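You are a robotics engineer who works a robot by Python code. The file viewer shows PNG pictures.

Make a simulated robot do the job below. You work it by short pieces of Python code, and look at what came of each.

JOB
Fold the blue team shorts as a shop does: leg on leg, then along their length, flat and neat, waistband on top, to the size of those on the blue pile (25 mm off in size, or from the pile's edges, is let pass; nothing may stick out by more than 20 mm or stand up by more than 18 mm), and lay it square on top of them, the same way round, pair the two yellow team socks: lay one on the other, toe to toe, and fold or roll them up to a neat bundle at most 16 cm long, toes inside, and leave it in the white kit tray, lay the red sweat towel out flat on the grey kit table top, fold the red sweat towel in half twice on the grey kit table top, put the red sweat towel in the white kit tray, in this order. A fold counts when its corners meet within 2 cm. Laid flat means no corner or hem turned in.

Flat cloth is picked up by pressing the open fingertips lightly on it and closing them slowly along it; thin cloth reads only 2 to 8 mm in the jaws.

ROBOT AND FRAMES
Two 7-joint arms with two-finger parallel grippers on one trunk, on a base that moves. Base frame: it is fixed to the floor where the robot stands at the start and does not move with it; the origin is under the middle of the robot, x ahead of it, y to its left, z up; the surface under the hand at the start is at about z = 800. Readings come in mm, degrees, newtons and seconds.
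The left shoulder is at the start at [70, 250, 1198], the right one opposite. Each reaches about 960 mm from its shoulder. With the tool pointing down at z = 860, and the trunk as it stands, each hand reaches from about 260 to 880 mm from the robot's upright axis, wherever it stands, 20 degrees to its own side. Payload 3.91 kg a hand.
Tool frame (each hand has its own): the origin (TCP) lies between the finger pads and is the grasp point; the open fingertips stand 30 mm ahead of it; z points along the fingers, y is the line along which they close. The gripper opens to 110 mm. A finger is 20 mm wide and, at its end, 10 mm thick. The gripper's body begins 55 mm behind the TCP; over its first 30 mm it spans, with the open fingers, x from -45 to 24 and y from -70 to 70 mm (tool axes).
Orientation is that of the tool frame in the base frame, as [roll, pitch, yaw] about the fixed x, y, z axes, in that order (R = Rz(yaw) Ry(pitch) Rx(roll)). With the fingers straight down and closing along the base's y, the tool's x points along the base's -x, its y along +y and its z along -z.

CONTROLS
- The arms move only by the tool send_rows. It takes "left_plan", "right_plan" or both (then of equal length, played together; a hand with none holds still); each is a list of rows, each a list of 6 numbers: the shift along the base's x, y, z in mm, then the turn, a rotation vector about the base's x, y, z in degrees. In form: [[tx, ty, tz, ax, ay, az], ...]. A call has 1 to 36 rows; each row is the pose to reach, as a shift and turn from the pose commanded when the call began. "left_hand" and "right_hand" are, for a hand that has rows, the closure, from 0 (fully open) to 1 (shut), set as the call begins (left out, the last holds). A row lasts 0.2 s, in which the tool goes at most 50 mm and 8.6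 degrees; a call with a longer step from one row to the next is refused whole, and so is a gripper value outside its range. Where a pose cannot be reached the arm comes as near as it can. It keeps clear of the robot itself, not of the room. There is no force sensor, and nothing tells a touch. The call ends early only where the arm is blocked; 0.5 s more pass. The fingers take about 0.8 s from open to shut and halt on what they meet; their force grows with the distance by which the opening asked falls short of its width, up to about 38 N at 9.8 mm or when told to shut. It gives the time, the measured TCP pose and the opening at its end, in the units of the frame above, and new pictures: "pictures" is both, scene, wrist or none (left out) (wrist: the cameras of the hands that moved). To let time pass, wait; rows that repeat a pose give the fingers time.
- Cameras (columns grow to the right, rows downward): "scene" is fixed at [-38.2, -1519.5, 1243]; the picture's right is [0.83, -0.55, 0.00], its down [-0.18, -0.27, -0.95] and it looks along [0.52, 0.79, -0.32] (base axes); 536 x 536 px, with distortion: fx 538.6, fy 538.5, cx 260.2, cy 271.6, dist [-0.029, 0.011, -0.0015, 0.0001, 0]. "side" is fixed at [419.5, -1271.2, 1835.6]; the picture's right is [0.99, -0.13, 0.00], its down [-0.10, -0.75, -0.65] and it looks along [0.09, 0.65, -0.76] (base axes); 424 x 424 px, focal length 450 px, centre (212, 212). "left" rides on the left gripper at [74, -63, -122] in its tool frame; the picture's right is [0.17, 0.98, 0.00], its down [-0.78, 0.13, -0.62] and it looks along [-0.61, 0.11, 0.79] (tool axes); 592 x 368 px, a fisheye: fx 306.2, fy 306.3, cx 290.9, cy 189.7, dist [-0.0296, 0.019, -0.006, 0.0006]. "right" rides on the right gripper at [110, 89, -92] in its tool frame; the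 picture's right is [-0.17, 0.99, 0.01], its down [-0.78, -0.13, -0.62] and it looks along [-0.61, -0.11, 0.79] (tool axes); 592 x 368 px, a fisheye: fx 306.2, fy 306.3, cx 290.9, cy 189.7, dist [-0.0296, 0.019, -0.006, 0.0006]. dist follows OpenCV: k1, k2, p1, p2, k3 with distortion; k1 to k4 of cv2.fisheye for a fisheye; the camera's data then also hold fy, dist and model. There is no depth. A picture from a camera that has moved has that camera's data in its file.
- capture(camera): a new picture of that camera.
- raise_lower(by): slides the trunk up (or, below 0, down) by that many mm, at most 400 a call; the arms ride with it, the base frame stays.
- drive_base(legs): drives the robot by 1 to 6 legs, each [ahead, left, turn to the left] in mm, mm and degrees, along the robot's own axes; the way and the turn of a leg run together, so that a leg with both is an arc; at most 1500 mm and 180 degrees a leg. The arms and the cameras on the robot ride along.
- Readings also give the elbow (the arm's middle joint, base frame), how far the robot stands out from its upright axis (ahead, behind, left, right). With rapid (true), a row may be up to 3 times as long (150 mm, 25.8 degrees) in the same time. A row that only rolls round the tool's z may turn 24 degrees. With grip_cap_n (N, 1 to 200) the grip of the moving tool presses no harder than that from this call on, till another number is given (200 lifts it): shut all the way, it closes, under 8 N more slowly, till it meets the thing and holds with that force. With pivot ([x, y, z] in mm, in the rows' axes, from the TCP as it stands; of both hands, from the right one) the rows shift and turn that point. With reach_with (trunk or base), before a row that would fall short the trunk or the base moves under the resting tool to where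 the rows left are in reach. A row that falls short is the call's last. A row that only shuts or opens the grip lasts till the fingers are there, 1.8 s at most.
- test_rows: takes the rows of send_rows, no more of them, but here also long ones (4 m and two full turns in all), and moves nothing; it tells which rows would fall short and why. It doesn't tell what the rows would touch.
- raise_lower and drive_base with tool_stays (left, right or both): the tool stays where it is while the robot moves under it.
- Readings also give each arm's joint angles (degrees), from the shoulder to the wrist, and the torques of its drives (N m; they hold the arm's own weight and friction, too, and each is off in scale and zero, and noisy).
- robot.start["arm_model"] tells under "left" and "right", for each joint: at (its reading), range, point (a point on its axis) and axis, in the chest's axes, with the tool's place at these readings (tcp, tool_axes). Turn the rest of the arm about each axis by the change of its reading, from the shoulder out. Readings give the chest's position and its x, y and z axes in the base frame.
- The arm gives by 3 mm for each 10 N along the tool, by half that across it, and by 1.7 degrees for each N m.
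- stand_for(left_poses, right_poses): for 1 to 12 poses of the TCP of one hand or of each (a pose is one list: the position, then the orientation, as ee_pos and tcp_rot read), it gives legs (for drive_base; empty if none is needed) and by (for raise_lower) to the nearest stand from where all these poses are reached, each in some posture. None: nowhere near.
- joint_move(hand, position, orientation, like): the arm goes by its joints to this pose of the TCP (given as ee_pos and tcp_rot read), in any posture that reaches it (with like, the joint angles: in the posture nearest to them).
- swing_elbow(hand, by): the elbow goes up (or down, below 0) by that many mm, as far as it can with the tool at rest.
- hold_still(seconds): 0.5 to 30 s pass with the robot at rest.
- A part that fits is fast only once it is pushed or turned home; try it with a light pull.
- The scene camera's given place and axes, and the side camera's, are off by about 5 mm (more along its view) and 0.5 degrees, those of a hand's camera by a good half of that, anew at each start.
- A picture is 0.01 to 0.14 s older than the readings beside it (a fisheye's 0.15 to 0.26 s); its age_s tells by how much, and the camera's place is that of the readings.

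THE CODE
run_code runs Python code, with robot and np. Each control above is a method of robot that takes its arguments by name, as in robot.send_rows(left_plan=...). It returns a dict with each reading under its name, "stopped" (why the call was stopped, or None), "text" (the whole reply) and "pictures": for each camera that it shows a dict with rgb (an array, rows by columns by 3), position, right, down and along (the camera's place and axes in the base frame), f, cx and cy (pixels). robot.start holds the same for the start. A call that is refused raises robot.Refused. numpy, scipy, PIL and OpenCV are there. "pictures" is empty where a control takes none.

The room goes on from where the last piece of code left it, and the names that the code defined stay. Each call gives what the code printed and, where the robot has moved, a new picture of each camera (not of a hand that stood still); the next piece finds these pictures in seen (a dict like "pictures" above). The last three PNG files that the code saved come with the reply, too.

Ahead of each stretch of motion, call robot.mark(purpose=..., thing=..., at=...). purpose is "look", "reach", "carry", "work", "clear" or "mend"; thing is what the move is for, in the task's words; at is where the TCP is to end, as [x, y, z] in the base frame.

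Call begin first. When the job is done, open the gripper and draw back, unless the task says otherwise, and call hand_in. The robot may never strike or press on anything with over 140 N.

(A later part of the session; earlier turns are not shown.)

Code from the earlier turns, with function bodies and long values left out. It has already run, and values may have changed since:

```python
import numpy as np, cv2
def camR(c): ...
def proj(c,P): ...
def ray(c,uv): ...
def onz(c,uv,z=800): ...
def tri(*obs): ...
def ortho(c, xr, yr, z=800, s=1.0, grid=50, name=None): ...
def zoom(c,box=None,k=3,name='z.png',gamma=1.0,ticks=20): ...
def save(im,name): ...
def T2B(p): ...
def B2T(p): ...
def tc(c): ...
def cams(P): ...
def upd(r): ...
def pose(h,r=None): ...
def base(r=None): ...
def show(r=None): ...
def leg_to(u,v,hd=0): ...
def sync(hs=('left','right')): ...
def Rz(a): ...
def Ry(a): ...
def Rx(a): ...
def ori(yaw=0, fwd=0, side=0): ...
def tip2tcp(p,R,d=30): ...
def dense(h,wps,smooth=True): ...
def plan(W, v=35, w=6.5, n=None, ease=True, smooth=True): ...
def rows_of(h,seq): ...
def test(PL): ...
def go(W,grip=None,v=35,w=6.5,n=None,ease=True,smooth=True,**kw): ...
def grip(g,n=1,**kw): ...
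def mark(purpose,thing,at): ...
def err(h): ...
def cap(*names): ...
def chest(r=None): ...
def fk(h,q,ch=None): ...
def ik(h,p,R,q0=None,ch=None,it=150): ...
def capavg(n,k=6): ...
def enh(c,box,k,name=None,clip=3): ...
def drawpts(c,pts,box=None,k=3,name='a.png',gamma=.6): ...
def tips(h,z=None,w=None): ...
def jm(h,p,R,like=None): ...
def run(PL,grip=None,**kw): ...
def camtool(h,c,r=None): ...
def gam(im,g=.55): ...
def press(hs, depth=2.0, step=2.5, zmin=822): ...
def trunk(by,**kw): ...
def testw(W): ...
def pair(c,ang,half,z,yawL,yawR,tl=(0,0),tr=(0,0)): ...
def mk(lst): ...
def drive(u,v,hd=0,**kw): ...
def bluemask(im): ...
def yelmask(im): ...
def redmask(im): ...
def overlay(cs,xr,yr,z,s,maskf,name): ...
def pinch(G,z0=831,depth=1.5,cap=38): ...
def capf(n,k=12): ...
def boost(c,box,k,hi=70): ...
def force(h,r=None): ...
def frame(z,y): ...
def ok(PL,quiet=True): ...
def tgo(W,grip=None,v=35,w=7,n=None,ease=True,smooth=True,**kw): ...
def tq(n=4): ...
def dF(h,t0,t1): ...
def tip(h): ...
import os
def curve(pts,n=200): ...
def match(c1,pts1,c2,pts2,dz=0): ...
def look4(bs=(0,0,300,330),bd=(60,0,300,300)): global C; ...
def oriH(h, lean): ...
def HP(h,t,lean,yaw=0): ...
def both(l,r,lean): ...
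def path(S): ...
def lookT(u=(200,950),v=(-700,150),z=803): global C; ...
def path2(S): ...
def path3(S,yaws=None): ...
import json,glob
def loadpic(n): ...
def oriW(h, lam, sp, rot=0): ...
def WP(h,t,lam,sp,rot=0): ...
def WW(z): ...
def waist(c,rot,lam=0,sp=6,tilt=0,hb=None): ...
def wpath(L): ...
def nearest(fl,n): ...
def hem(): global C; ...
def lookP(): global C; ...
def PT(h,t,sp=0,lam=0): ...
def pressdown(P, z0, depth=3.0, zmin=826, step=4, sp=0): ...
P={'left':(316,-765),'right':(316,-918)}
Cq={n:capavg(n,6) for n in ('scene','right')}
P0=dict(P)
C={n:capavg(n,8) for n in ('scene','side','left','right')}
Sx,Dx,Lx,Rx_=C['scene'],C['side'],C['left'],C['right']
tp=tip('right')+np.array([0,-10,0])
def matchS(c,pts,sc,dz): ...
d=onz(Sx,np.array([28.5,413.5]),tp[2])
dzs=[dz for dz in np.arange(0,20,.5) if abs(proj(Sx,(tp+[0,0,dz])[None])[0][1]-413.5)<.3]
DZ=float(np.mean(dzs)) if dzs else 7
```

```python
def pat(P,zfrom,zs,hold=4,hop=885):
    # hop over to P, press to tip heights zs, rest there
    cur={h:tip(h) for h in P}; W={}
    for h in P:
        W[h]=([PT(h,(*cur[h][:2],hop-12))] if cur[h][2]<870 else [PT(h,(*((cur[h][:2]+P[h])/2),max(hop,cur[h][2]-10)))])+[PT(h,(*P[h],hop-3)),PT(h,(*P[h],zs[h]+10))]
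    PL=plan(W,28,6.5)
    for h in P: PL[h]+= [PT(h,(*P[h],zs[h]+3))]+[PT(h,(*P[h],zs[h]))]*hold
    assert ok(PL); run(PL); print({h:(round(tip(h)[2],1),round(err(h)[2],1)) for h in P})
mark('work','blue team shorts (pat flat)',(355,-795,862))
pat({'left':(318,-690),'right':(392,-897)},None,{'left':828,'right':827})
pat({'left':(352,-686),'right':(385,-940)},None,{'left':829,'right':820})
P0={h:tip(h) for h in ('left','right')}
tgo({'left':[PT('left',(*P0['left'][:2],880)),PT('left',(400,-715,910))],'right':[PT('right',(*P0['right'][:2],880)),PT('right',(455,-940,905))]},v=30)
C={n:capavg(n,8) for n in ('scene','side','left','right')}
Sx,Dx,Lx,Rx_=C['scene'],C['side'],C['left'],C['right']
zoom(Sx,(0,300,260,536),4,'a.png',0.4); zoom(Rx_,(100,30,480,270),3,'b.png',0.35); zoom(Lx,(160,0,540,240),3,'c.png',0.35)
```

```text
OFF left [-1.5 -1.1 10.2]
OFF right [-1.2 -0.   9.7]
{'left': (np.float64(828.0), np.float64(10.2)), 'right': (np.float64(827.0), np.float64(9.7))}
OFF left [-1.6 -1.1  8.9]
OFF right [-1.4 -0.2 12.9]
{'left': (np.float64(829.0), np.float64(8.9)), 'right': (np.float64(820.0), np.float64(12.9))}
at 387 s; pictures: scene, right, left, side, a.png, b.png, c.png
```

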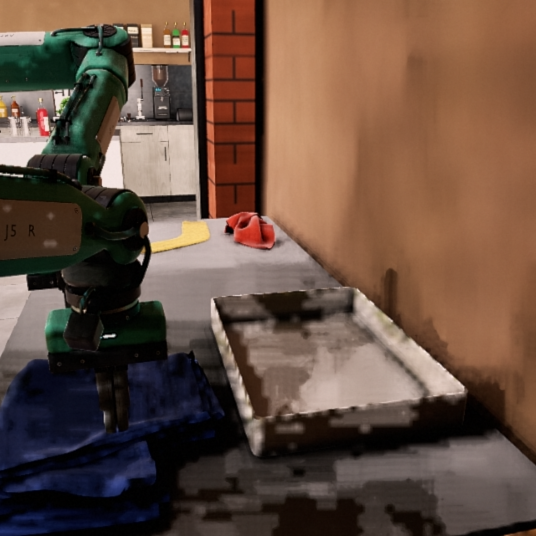

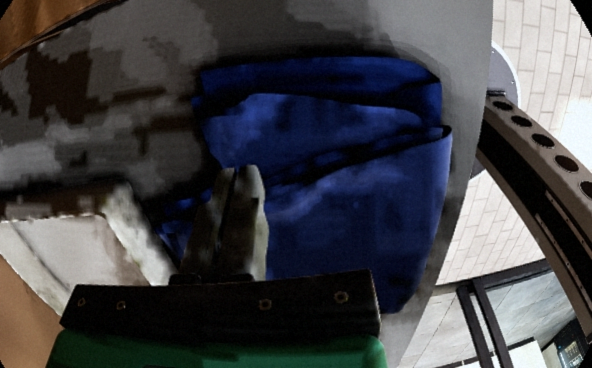

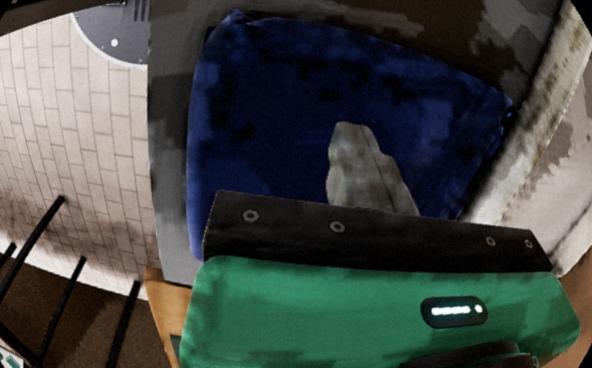

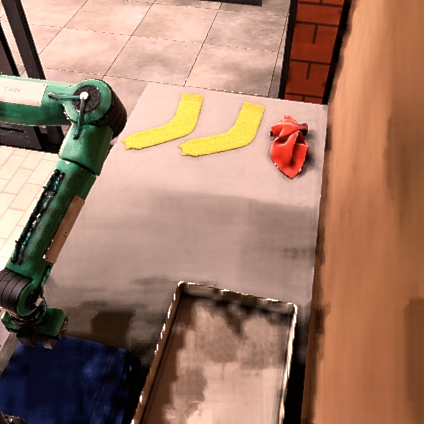

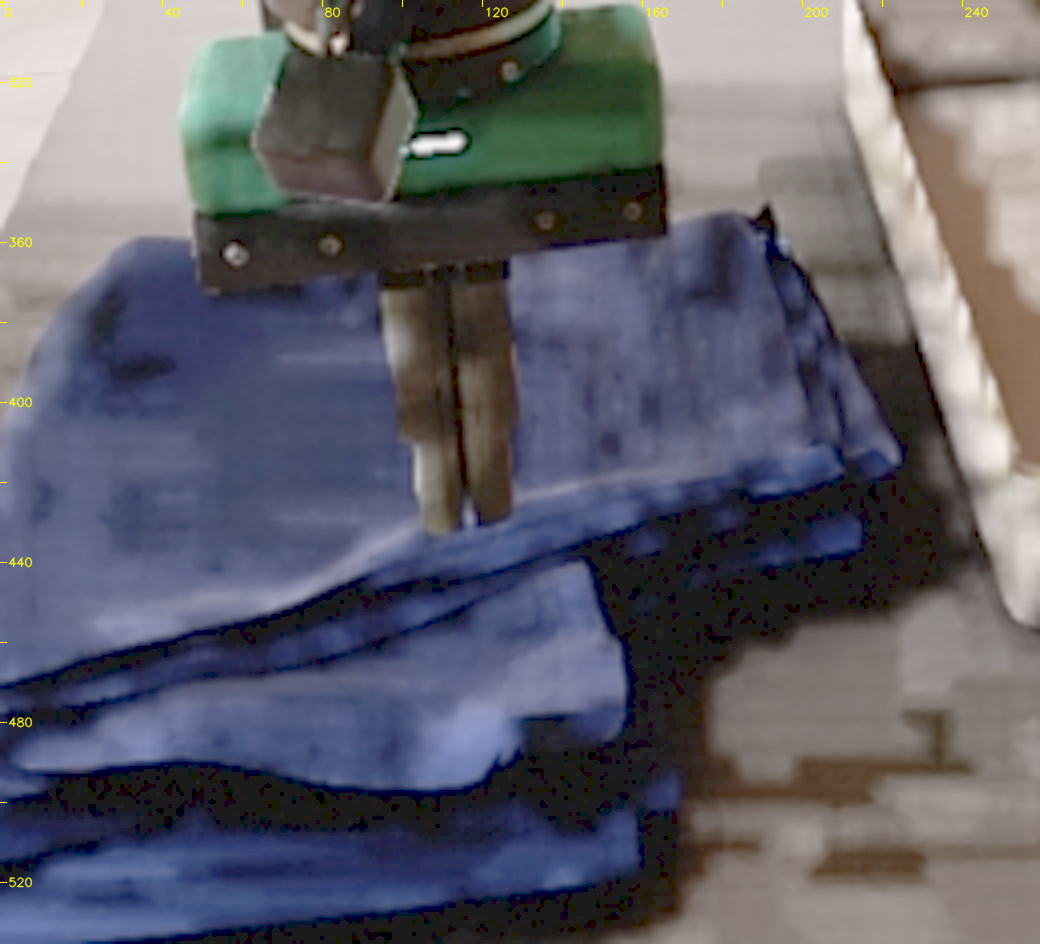

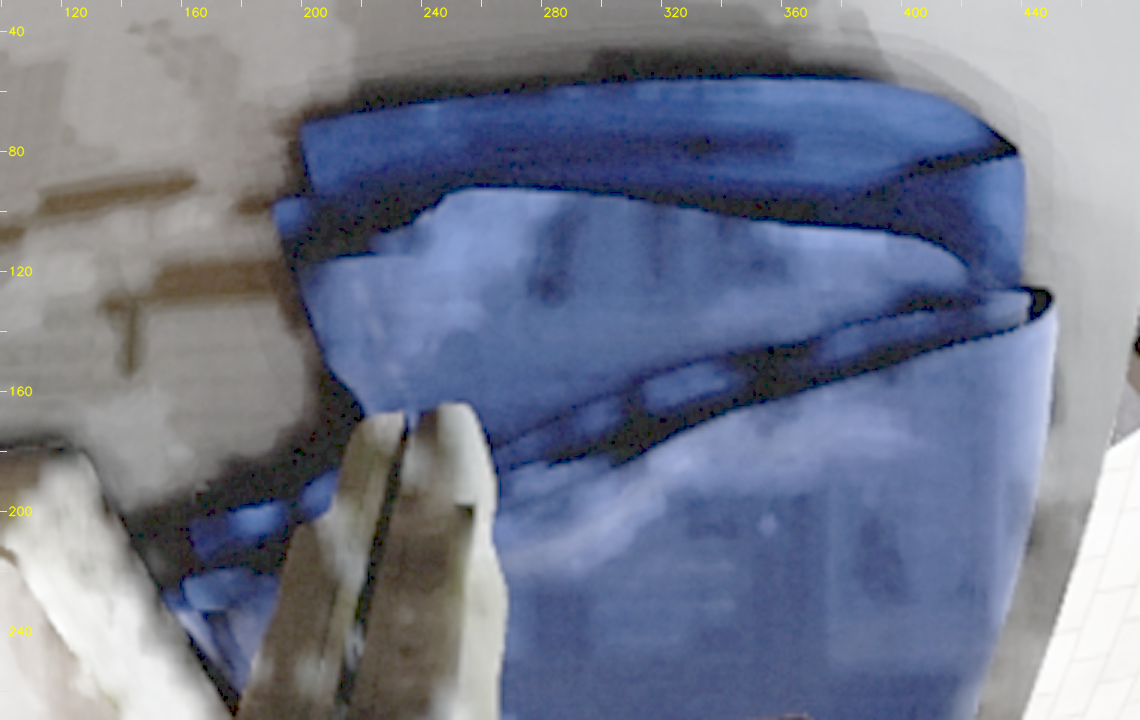

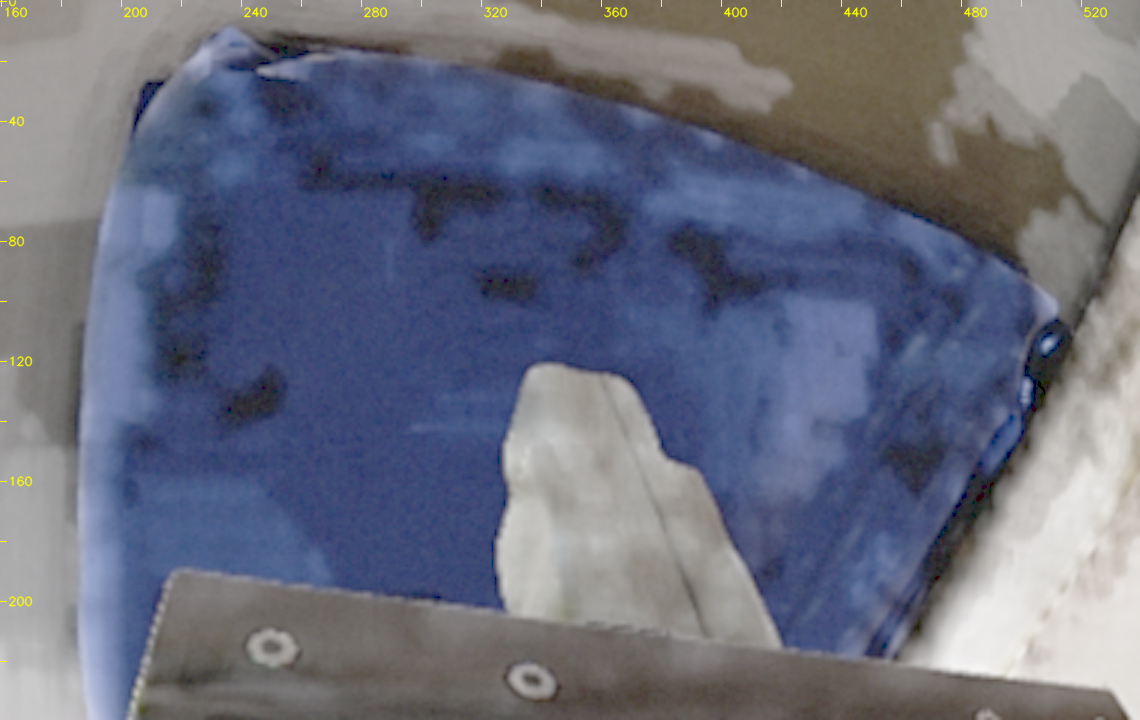

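```python
print('top edge',matchS(Rx_,[(440,139),(410,146),(380,155),(350,164),(320,176),(303,184)],[(-40,482),(0,471),(20,465),(45,459),(70,453),(95,444),(120,440),(150,430)],DZ))
print('leg A edge',matchS(Rx_,[(421,119),(405,109),(370,105),(330,100),(290,93),(252,93),(238,105),(205,116)],[(-10,492),(5,492),(30,491),(55,490),(80,495),(100,497),(118,496),(128,488),(132,479),(157,479)],DZ))
print('near-left',tri((Lx,(236,10)),(Rx_,(400,312))), match(Lx,[(236,10),(262,19)],Sx,[(25,366),(30,360),(36,359),(50,359.5)],dz=DZ).round(0))
save(gam(np.hstack([ortho(C[n],(250,620),(-1010,-630),848,1.5,50,None) for n in ('left','right')]),0.4),'a.png')
zoom(Rx_,(150,170,480,368),3,'b.png',0.35)
```

```text
top edge [[ 313. -925.  853.    0.]
 [ 340. -923.  857.    0.]
 [ 364. -918.  857.    0.]
 [ 386. -912.  855.    0.]
 [ 410. -902.  854.    0.]
 [ 423. -896.  853.    0.]]
leg A edge [[ 326. -936.  839.    0.]
 [ 343. -950.  848.    0.]
 [ 369. -955.  848.    0.]
 [ 397. -961.  847.    0.]
 [ 424. -967.  842.    0.]
 [ 451. -971.  840.    0.]
 [ 462. -964.  843.    0.]
 [ 486. -962.  848.    0.]]
near-left (array([ 318. , -662.6,  852.6]), [3.2, 3.2]) [[ 321. -662.  852.    0.]
 [ 339. -665.  852.    0.]]
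at 387 s; pictures: a.png, b.png
```

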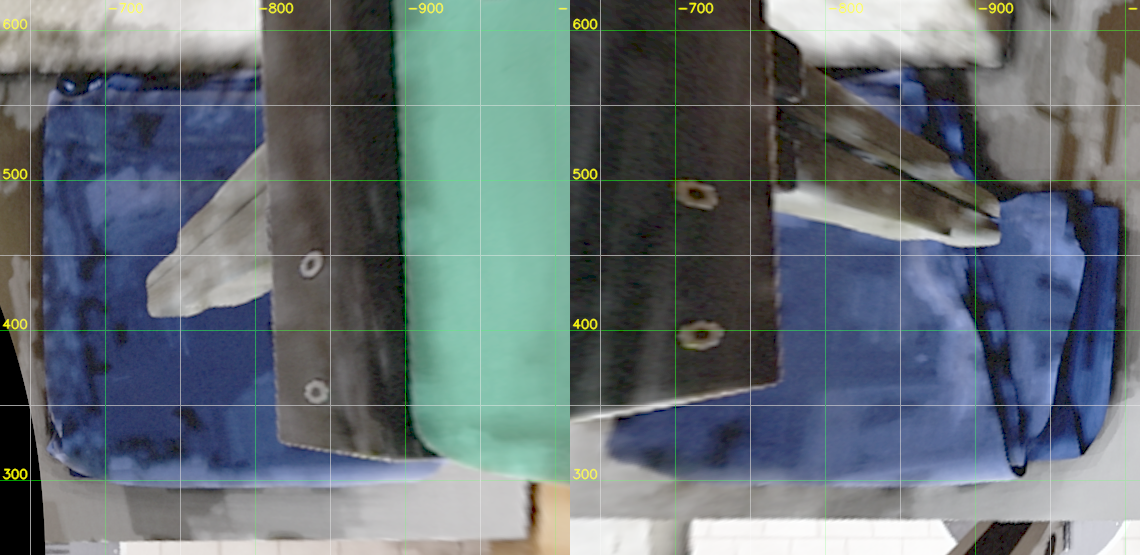

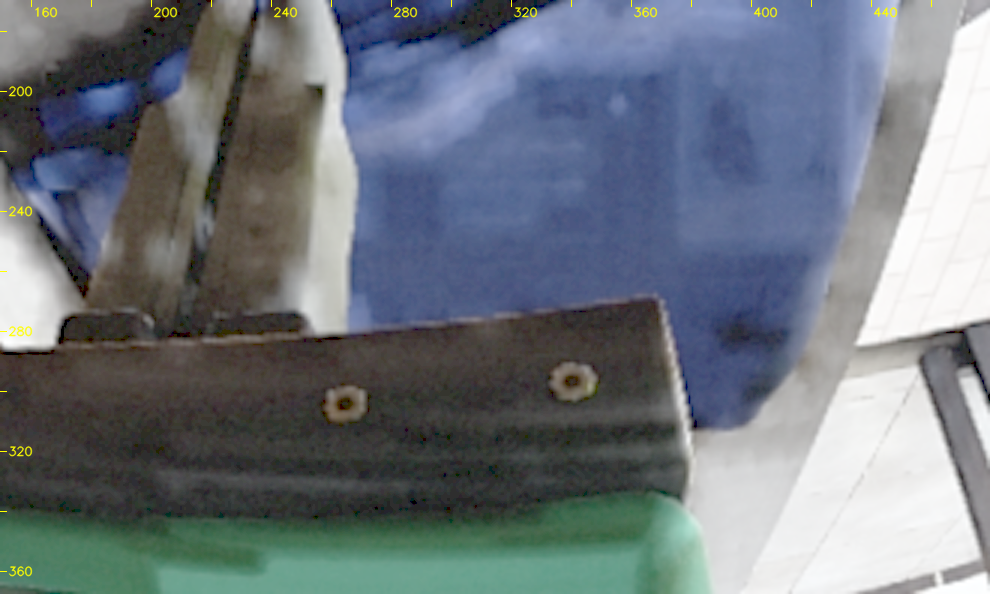

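```python
def views(n,lo=0):
    fs=sorted(glob.glob(f'pics/*_{n}.json'),key=lambda s:int(os.path.basename(s).split('_')[0])); last=None; out=[]
    for f in fs:
        k=int(os.path.basename(f).split('_')[0])
        if k<lo: continue
        j=json.load(open(f)); p=np.round(B2T(np.array(j['position'])))
        if last is None or np.abs(p-last).max()>3: out.append([k,p.tolist(),[]])
        out[-1][2].append(k); last=p
    return out
def loadavg(n,ks):
    cs=[loadpic(f'{k}_{n}') for k in ks]; c=dict(cs[-1]); c['rgb']=np.mean([x['rgb'].astype(float) for x in cs],0).round().astype(np.uint8); return c
VR=views('right',1400); VL=views('left',1400)
for v in VR[-8:]: print('R',v[0],v[1],len(v[2]))
for v in VL[-8:]: print('L',v[0],v[1],len(v[2]))
Rprev=loadavg('right',VR[-2][2]); 
print('pile top hem corner',tri((Rx_,(191,97)),(Rprev,(96,82))),'lower',tri((Rx_,(200,71)),(Rprev,(101,59))))
print('pile top hip',tri((Rx_,(438,80)),(Rprev,(322,39))))
save(np.hstack([zoom(Rx_,(170,50,310,140),5,None,0.3,10),zoom(Rprev,(70,30,210,120),5,None,0.3,10)]),'a.png')
L1_=loadavg('left',VL[-2][2]); L2_=loadavg('left',VL[-5][2])
save(np.hstack([zoom(L1_,(260,10,400,100),5,None,0.3,10),zoom(L2_,(270,60,410,150),5,None,0.3,10)]),'b.png')
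zoom(Lx,(180,0,320,90),6,'c.png',0.3,10)
```

```text
R 1794 [600.0, -943.0, 979.0] 9
R 1835 [605.0, -941.0, 980.0] 9
R 1871 [532.0, -950.0, 1095.0] 9
R 1910 [294.0, -926.0, 974.0] 9
R 1945 [284.0, -1013.0, 1036.0] 9
R 1967 [287.0, -1013.0, 981.0] 6
R 1999 [325.0, -1003.0, 1053.0] 9
R 2038 [414.0, -1040.0, 1044.0] 9
L 1739 [584.0, -614.0, 981.0] 9
L 1786 [583.0, -607.0, 981.0] 9
L 1827 [588.0, -609.0, 982.0] 9
L 1863 [526.0, -603.0, 1107.0] 9
L 1902 [276.0, -618.0, 996.0] 9
L 1937 [271.0, -687.0, 1054.0] 9
L 1991 [288.0, -639.0, 1058.0] 9
L 2030 [352.0, -642.0, 1060.0] 9
pile top hem corner (array([ 503.9, -969. ,  819.9]), [1.0, 1.0]) lower (array([ 491.9, -987.7,  817.2]), [1.4, 1.4])
pile top hip (array([ 306.4, -963.3,  825.5]), [0.5, 0.5])
at 387 s; pictures: a.png, b.png, c.png
```

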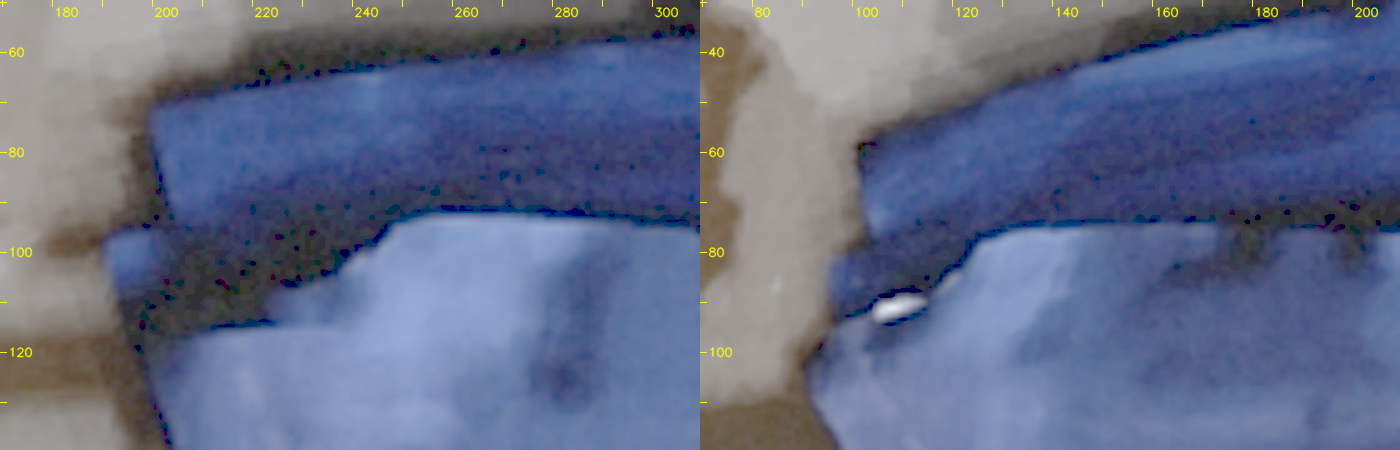

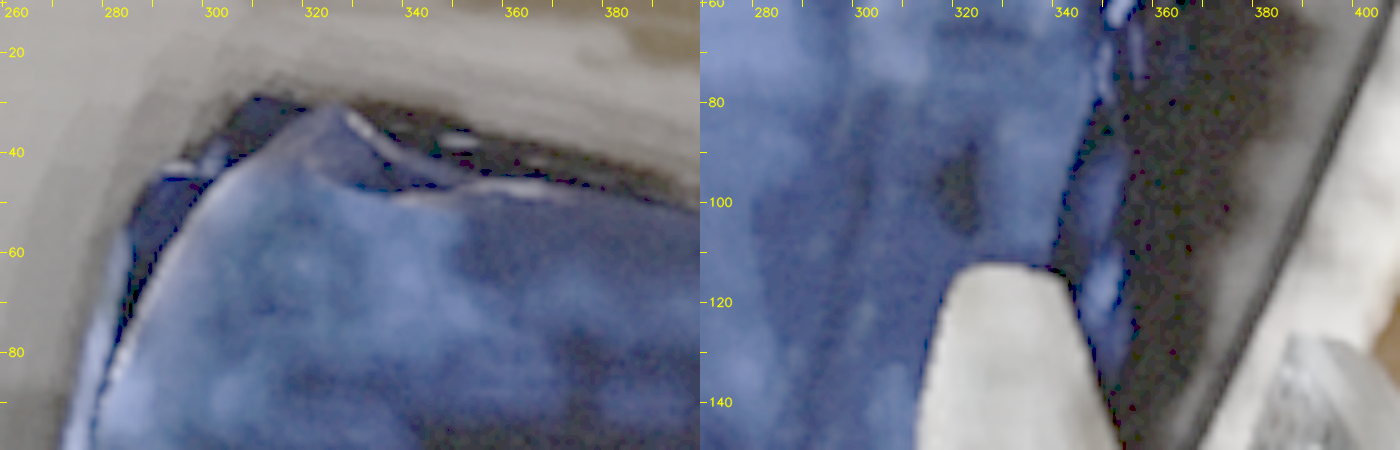

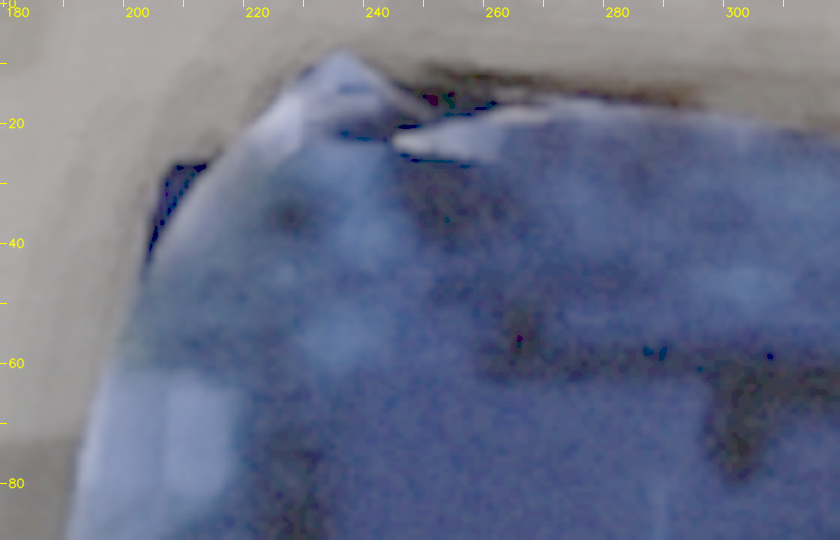

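```python
L3_=loadavg('left',VL[-4][2])
print('pile top near-left',tri((Lx,(207,27)),(L1_,(289,45)),(L3_,(303,102))))
print('pile lower near-left',tri((L1_,(311,29)),(L3_,(327,80))))
Lw=loadavg('left',VL[-8][2]); Lv=loadavg('left',VL[-6][2]); 
save(np.hstack([zoom(Lw,(380,50,520,170),5,None,0.3,10),zoom(L2_,(290,10,430,130),5,None,0.3,10)]),'a.png')
print('ours NL',tri((Lx,(236.5,8)),(L1_,(326.5,31))))
for z in (840,845,850): print(z,onz(Lx,np.array([[270,16.],[330,23],[400,43],[460,69],[500,90],[511,100]]),z).round(0).tolist())
for z in (835,840,845): print(z,onz(Rx_,np.array([[252,92.],[290,92.5],[330,100],[205,115]]),z).round(0).tolist())
print(VL[-12:][0][:2],[v[:2] for v in VL[-14:-8]])
```

```text
pile top near-left (array([ 297.8, -680.7,  828.7]), [0.3, 1.1, 0.9])
pile lower near-left (array([ 310.7, -666.7,  818.3]), [0.1, 0.1])
ours NL (array([ 319.5, -662.1,  841. ]), [0.6, 0.6])
840 [[344.0, -664.0, 840.0], [385.0, -659.0, 840.0], [439.0, -658.0, 840.0], [497.0, -659.0, 840.0], [546.0, -660.0, 840.0], [564.0, -664.0, 840.0]]
845 [[344.0, -663.0, 845.0], [384.0, -659.0, 845.0], [437.0, -657.0, 845.0], [494.0, -659.0, 845.0], [542.0, -660.0, 845.0], [560.0, -664.0, 845.0]]
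850 [[344.0, -663.0, 850.0], [384.0, -658.0, 850.0], [435.0, -657.0, 850.0], [490.0, -658.0, 850.0], [538.0, -660.0, 850.0], [555.0, -663.0, 850.0]]
835 [[451.0, -970.0, 835.0], [424.0, -965.0, 835.0], [396.0, -956.0, 835.0], [490.0, -958.0, 835.0]]
840 [[450.0, -972.0, 840.0], [424.0, -967.0, 840.0], [397.0, -958.0, 840.0], [489.0, -960.0, 840.0]]
845 [[449.0, -973.0, 845.0], [424.0, -969.0, 845.0], [397.0, -960.0, 845.0], [487.0, -962.0, 845.0]]
[1552, [298.0, -609.0, 1238.0]] [[1470, [474.0, -28.0, 1468.0]], [1488, [413.0, -587.0, 1468.0]], [1552, [298.0, -609.0, 1238.0]], [1642, [373.0, -608.0, 1165.0]], [1673, [268.0, -606.0, 1269.0]], [1704, [545.0, -615.0, 1004.0]]]
at 387 s; pictures: a.png
```

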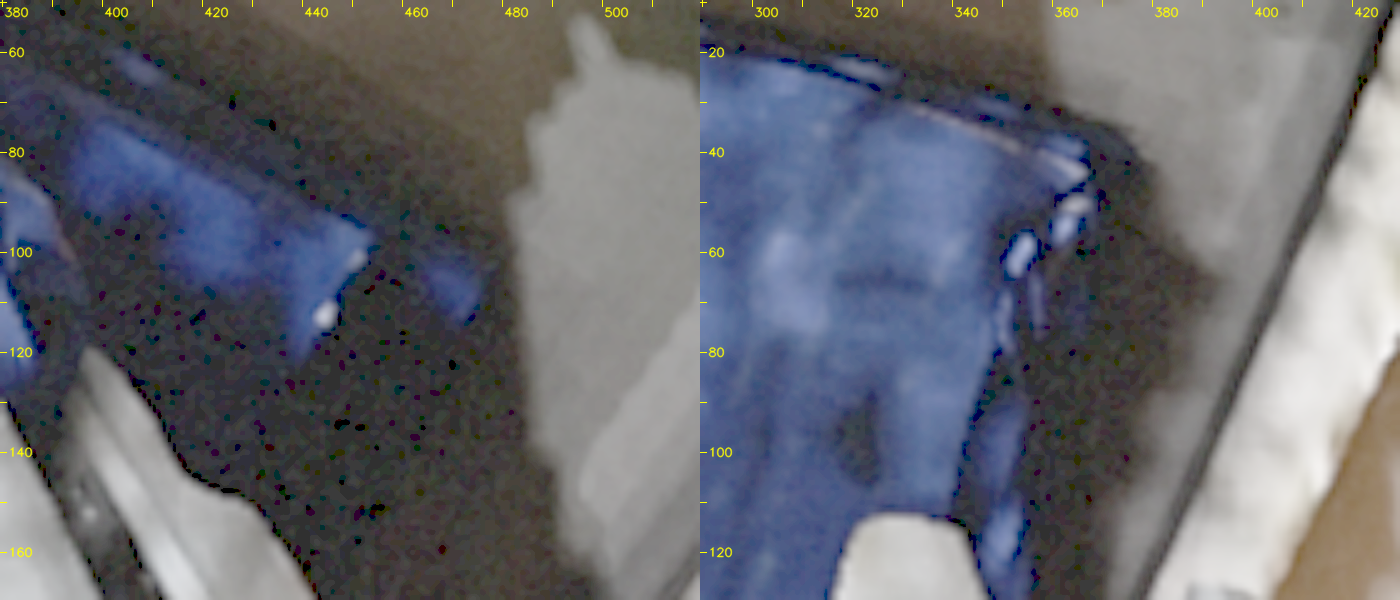

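```python
print('floor things',onz(Dx,np.array([[62,143.],[100,158],[105,148],[45,135]]),0).round(0))
print('pile far-left',onz(Lw,np.array([454,97.]),829))
D12=capavg('side',12)
save(ortho(D12,(230,960),(-30,460),804,1.5,50,None),'a.png')
zoom(D12,(110,80,320,190),6,'b.png',1.0)
```

```text
floor things [[-544.  832.    0.]
 [-263.  756.    0.]
 [-267.  847.    0.]
 [-681.  879.    0.]]
pile far-left [[ 566.  -657.7  829. ]]
at 387 s; pictures: a.png, b.png
```

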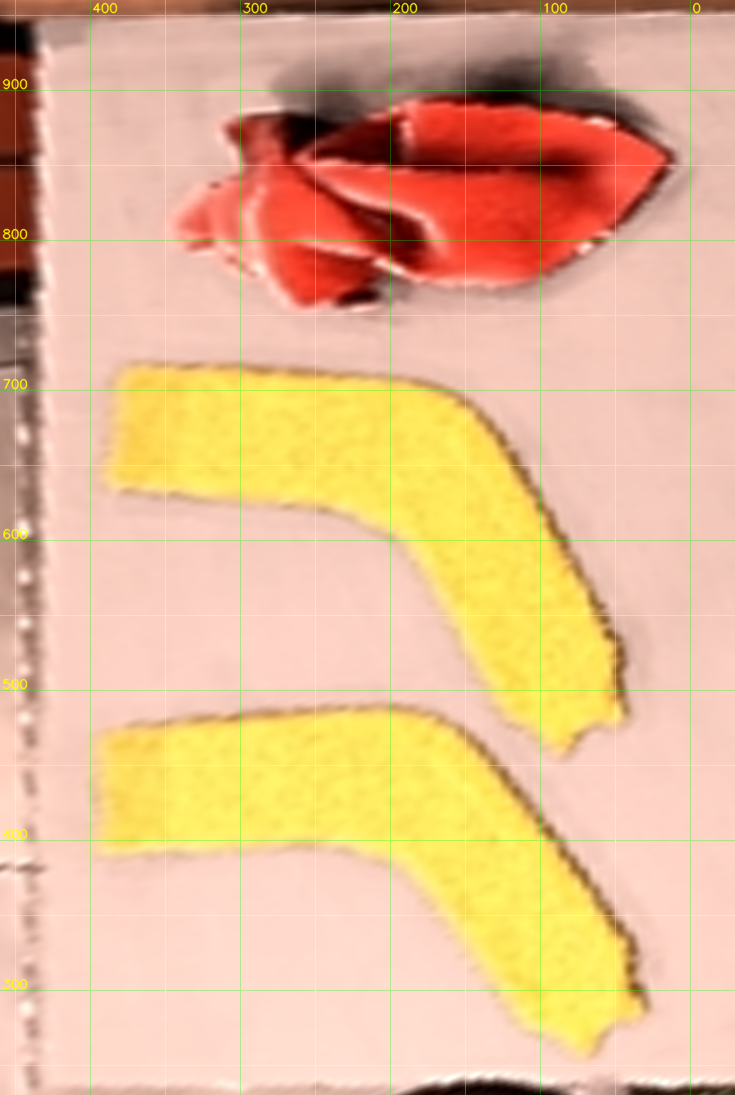

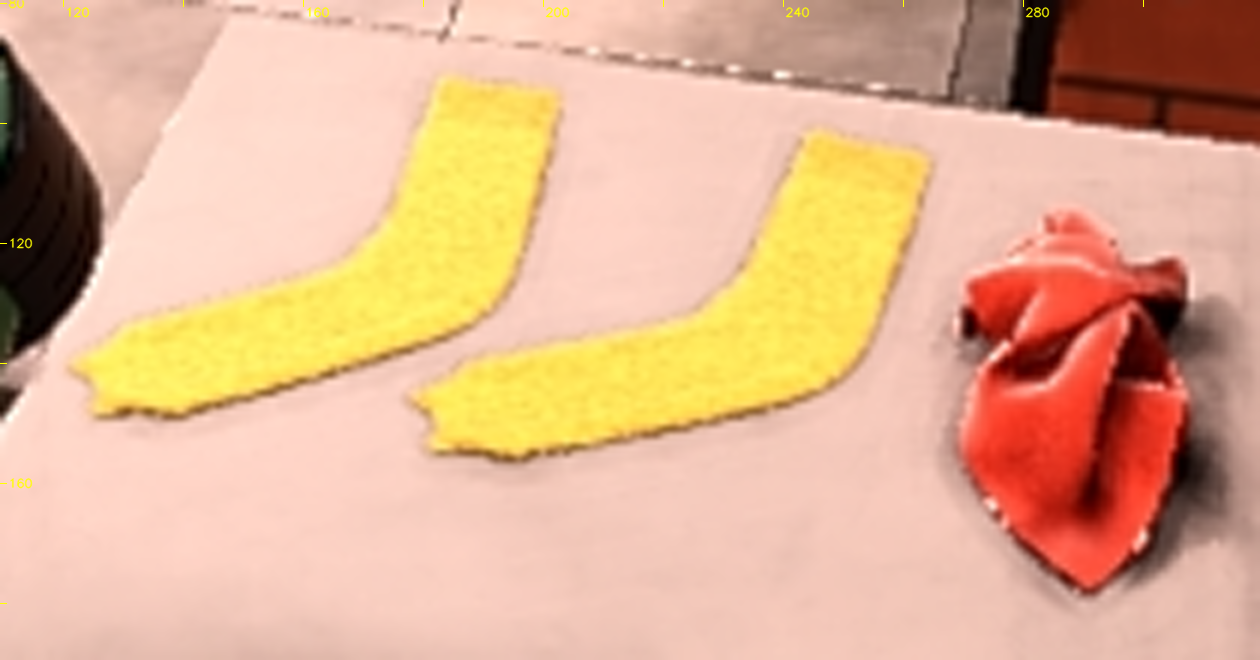

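```python
mark('reach','yellow team sock (far one)',(565,235,832))
drive(-45,150); show()
# closing direction at right angles to the cuff-toe chord
YW=-30.0
def SP(h,t,lean=0,yaw=None):
    R=Rz(YW if yaw is None else yaw)@oriH(h,lean); return (tip2tcp(np.array(t,float),R),R)
Wd={'left':[SP('left',(540,230,915),0,-15),SP('left',(640,368,872))],'right':[SP('right',(465,-30,910),0,-15),SP('right',(490,108,872))]}
tgo(Wd,grip={'left':46,'right':46}); show()
C={n:capavg(n,6) for n in ('side','left','right')}
save(np.hstack([ortho(C[n],(230,760),(0,450),805,1.3,50,None) for n in ('left','right')]),'a.png')
drawpts(C['left'],tips('left',803),(120,0,480,260),3,'b.png',0.9); drawpts(C['right'],tips('right',803),(120,0,480,260),3,'c.png',0.9)
```

```text
t 392.1 stopped None base [-48.3 170.7   0.7] chest z 1273.0
  left p [373.   89.6 939.7] z [0.0, 0.0, -1.0] y [1.0, 0.05, 0.0] w 0.0 q [94.0, 2.0, -116.0, 104.0, 88.0, -64.0, 15.0] elb [415.0, 421.0, 1294.0]
  right p [ 431.  -134.8  933.5] z [-0.0, -0.0, -1.0] y [-1.0, -0.05, 0.0] w 0.8 q [74.0, 63.0, -94.0, 117.0, 74.0, -77.0, -36.0] elb [214.0, -423.0, 1216.0]
t 395.2 stopped None base [-48.4 170.6   0.7] chest z 1271.7
  left p [639.7 369.5 901.8] z [0.0, -0.01, -1.0] y [0.87, -0.5, 0.0] w 46.0 q [88.0, 26.0, -116.0, 72.0, 97.0, -64.0, -76.0] elb [380.0, 588.0, 1252.0]
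  right p [489.3 109.3 902.1] z [0.0, -0.01, -1.0] y [-0.87, 0.5, -0.01] w 46.0 q [71.0, 27.0, -92.0, 99.0, 71.0, -83.0, 14.0] elb [367.0, -237.0, 1150.0]
at 395 s; pictures: scene, right, left, side, a.png, b.png, c.png
```

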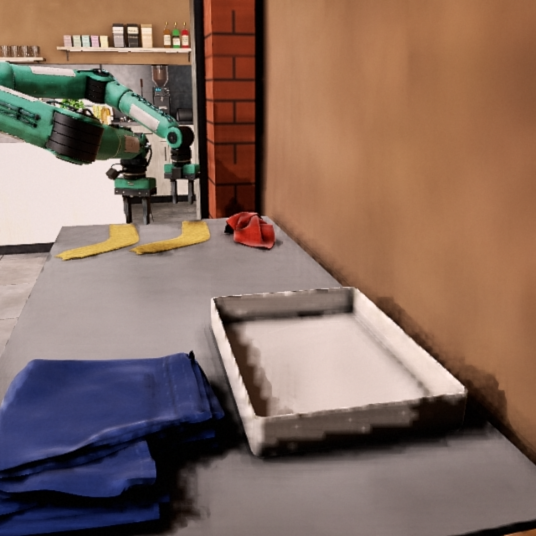

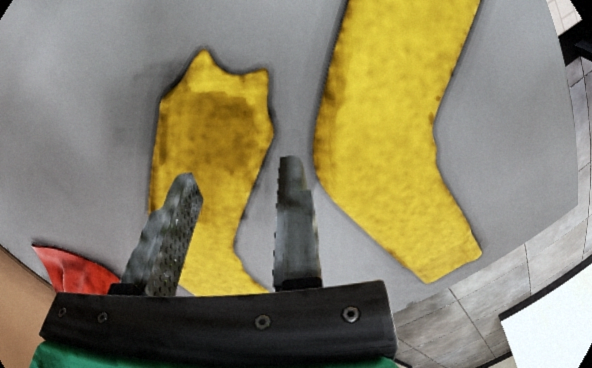

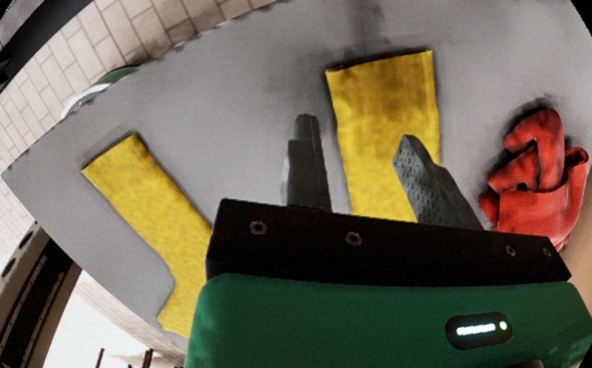

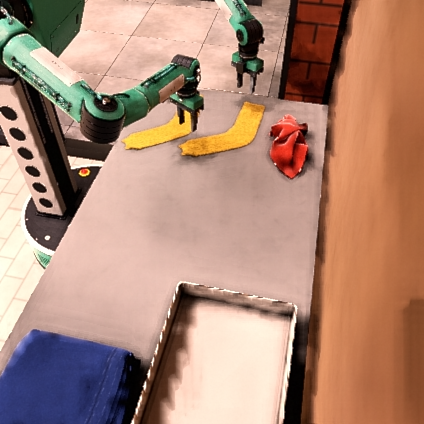

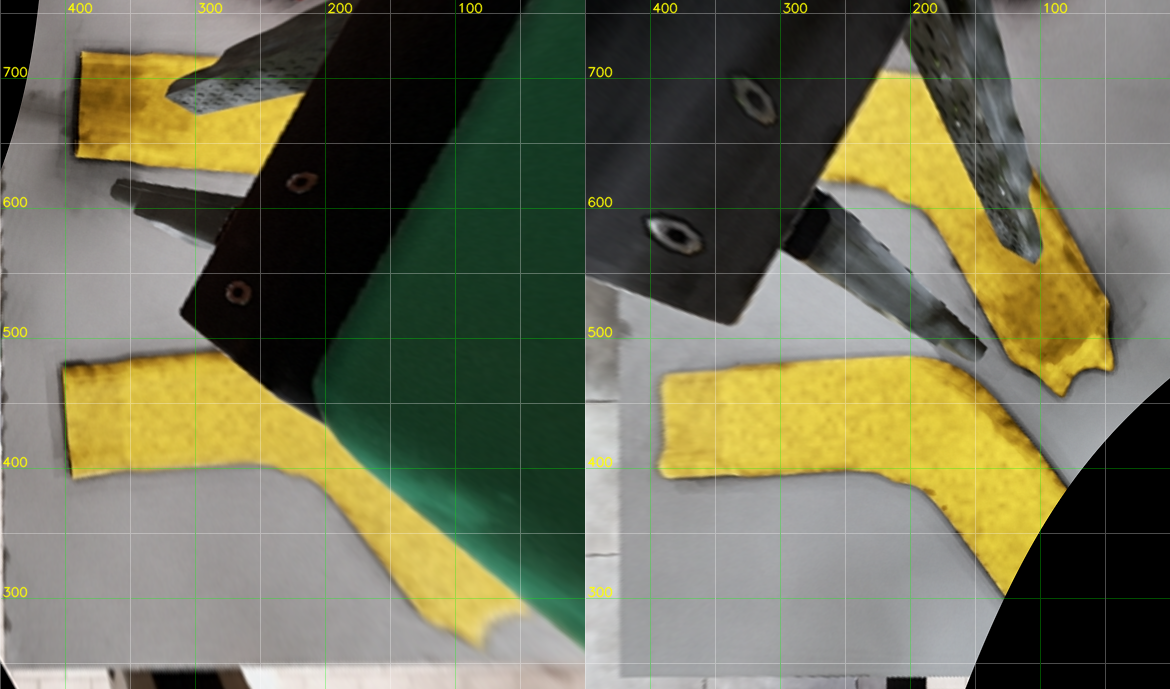

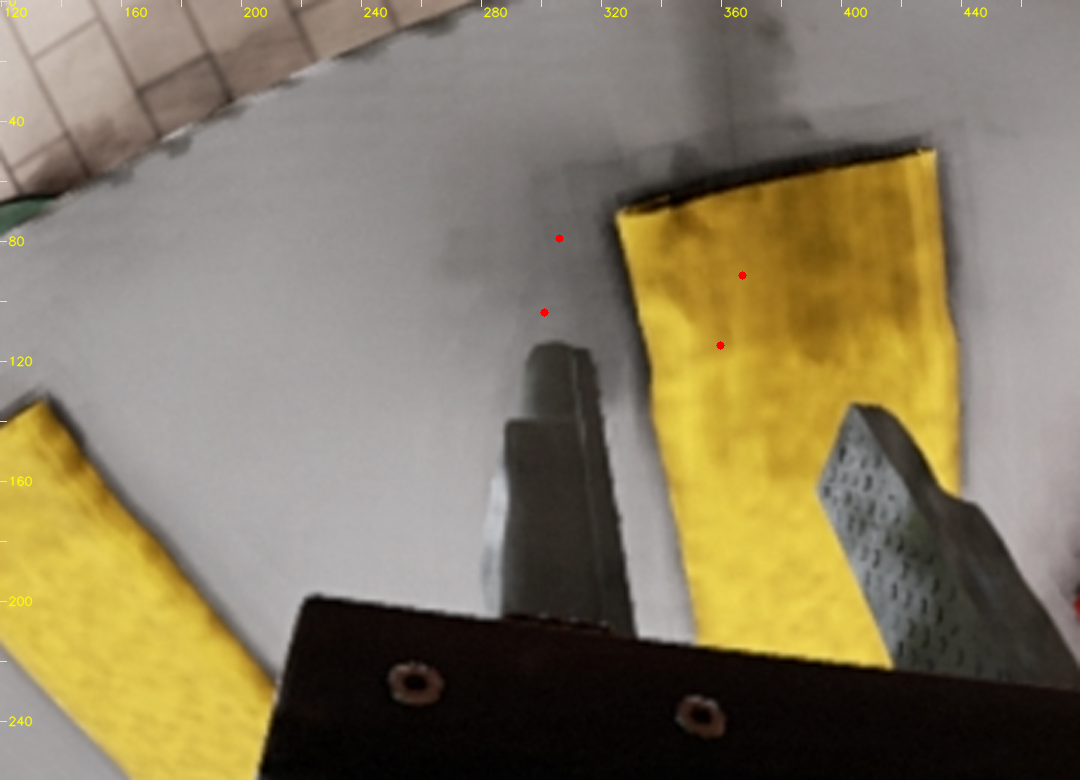

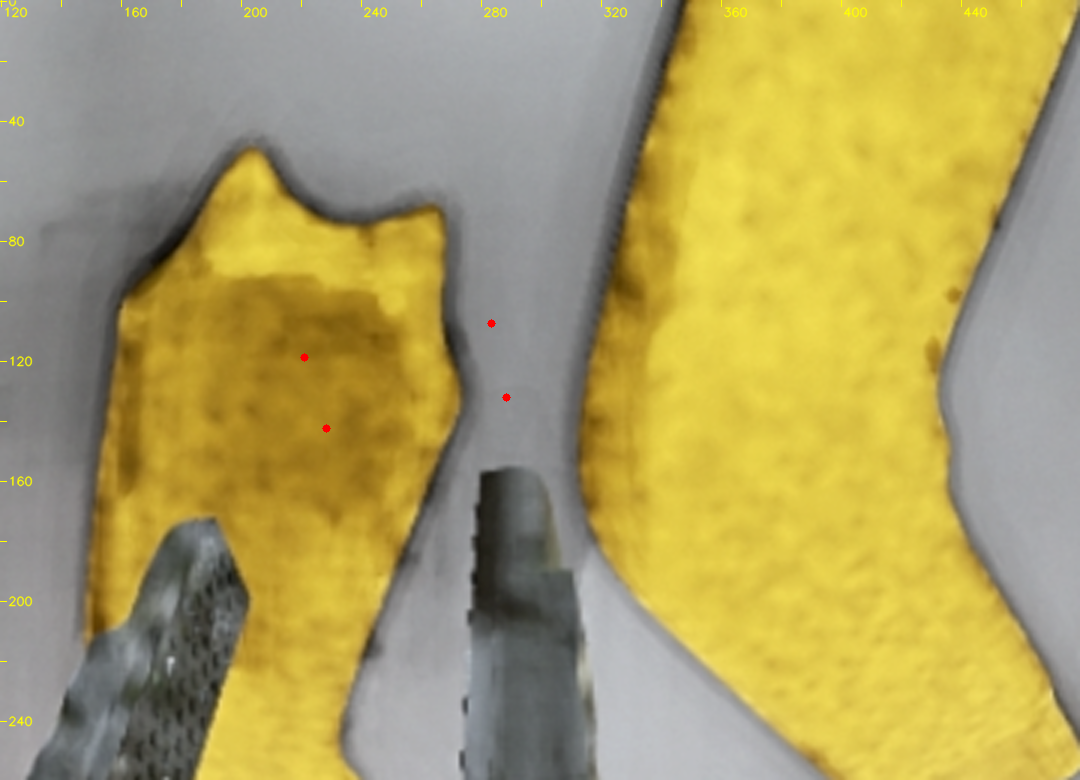

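```python
im=ortho(D12,(230,760),(0,450),804,2.0,0,None) if False else None
def ogrid(c,ur,vr,z,s=2.0):
    U,V=np.meshgrid(np.arange(ur[0],ur[1],1/s),np.arange(vr[0],vr[1],1/s),indexing='ij')
    uv=proj(c,np.stack([U.ravel(),V.ravel(),np.full(U.size,z)],1)).astype(np.float32)
    return cv2.remap(c['rgb'],uv[:,0].reshape(U.shape),uv[:,1].reshape(U.shape),cv2.INTER_CUBIC),U,V
img,U,V=ogrid(D12,(240,740),(10,420),805)
m=(img[...,1].astype(int)-img[...,2]>55).astype(np.uint8)
nl,lab=cv2.connectedComponents(m); ids=np.argsort(-np.bincount(lab.ravel()))[1:3]
cont=[]
for i in ids:
    cs=cv2.findContours((lab==i).astype(np.uint8),cv2.RETR_EXTERNAL,cv2.CHAIN_APPROX_NONE)[0][0][:,0]
    cont.append(np.stack([U[cs[:,1],cs[:,0]],V[cs[:,1],cs[:,0]]],1))
cont.sort(key=lambda c:-c[:,0].mean()); c1,c2=cont
from scipy.spatial import cKDTree
T=cKDTree(c2); R2=Rz(6)[:2,:2]; t2=c2.mean(0)-R2@c1.mean(0)
for k in range(60):
    q=c1@R2.T+t2; d,j=T.query(q); A_=c1-c1.mean(0); B_=c2[j]-c2[j].mean(0); u_,s_,vt=np.linalg.svd(A_.T@B_); R2=(u_@vt).T; t2=c2[j].mean(0)-R2@c1.mean(0)
ang=np.degrees(np.arctan2(R2[1,0],R2[0,0])); print('rot',ang,'rms',np.sqrt((d**2).mean()))
gL=np.array([647,366.]); gR=np.array([493,107.]); print(R2@gL+t2,R2@gR+t2,R2@np.array([688,150.])+t2)
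mark('reach','yellow team sock (far one)',(570,236,831))
tgo({'left':[SP('left',(*gL,835)),SP('left',(*gL,812))],'right':[SP('right',(*gR,835)),SP('right',(*gR,812))]},grip={'left':42,'right':44},v=25)
e0={h:err(h) for h in ('left','right')}
go({'left':[SP('left',(*gL,802))],'right':[SP('right',(*gR,801))]}); print({h:(err(h)-e0[h]).round(1) for h in e0})
r=grip({'left':0,'right':0},n=6,grip_cap_n=15); print({h:(err(h)-e0[h]).round(1) for h in e0}); show()
```

```text
rot 7.866724851234411 rms 0.45282143123821544
[405.5 371.8] [288.4  94.2] [475.7 163.4]
{'left': array([0.4, 0.3, 0.5]), 'right': array([ 1. , -0.6, -0.2])}
{'left': array([0.6, 0.4, 0.2]), 'right': array([-0. , -0.8, -0.2])}
t 403.9 stopped None base [-48.4 170.6   0.7] chest z 1273.5
  left p [647.5 366.1 832.5] z [-0.0, 0.0, -1.0] y [0.87, -0.5, -0.0] w 2.7 q [81.0, 22.0, -116.0, 63.0, 96.0, -60.0, -79.0] elb [386.0, 560.0, 1208.0]
  right p [492.1 106.1 832.2] z [0.0, -0.01, -1.0] y [-0.87, 0.5, -0.01] w 0.4 q [66.0, 26.0, -95.0, 93.0, 66.0, -77.0, 12.0] elb [359.0, -228.0, 1120.0]
at 404 s; pictures: scene, right, left, side
```

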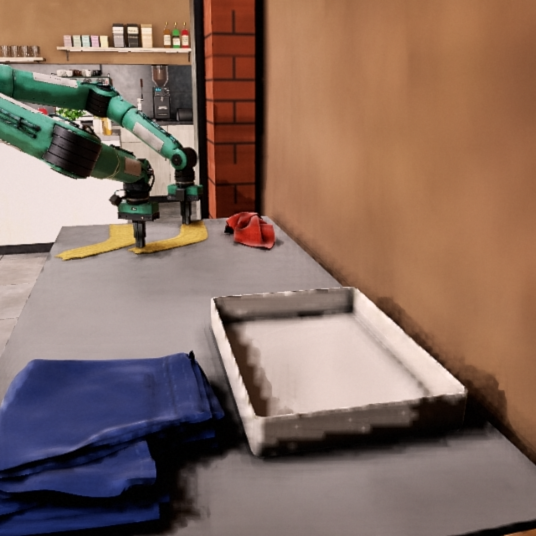

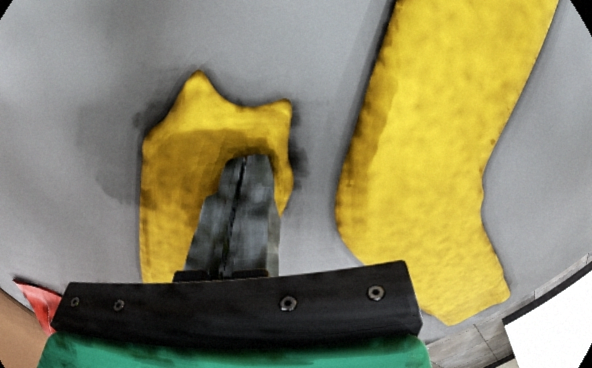

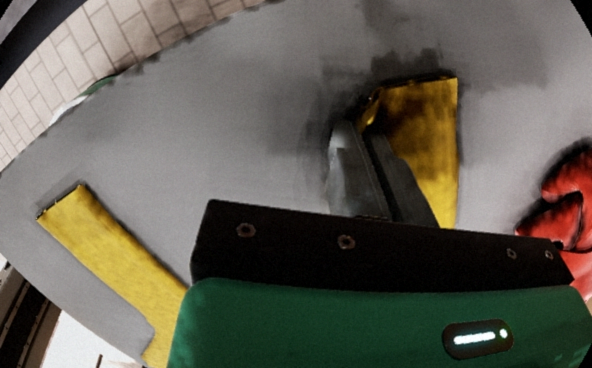

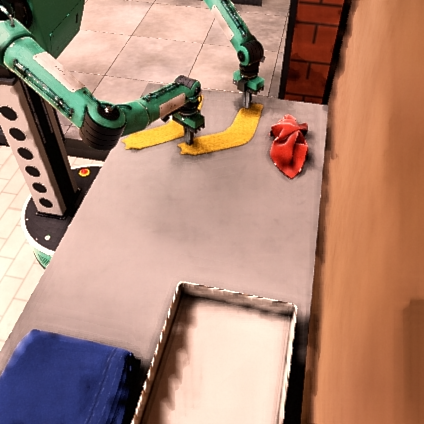

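```python
mark('mend','yellow team sock (toe)',(493,107,827))
run({'right':[SP('right',(*gR,805))]*3},{'right':44},grip_cap_n=15)
def touch(h,f,z,depth=1.5,zmin=788,step=2.5,e0=None):
    # f(z)->pose; go down until the hand gives by depth
    e0=err(h)[2] if e0 is None else e0
    for k in range(10):
        run({h:[f(z)]}); g=err(h)[2]-e0; 
        if g>=depth or z<=zmin: break
        z-=step
    print(h,'z cmd',z,'give',round(g,1)); return z
touch('right',lambda z:SP('right',(*gR,z)),798,e0=e0['right'][2]+0.3)
r=grip({'right':0},n=6,grip_cap_n=15); show()
C={n:capavg(n,4) for n in ('side','left','right')}
save(np.hstack([zoom(C['left'],(260,30,500,230),3,None,0.6),zoom(C['right'],(110,30,350,230),3,None,0.7)]),'a.png')
```

```text
right z cmd 795.5 give 2.8
t 409.3 stopped None base [-48.3 170.6   0.7] chest z 1273.6
  left p [647.3 366.  832.6] z [-0.0, 0.0, -1.0] y [0.87, -0.5, -0.0] w 2.7 q [81.0, 22.0, -116.0, 63.0, 96.0, -60.0, -79.0] elb [386.0, 560.0, 1208.0]
  right p [493.  106.8 830.2] z [0.0, -0.0, -1.0] y [-0.87, 0.5, -0.01] w 3.9 q [65.0, 26.0, -95.0, 93.0, 66.0, -76.0, 12.0] elb [358.0, -227.0, 1118.0]
at 409 s; pictures: scene, right, side, a.png
```

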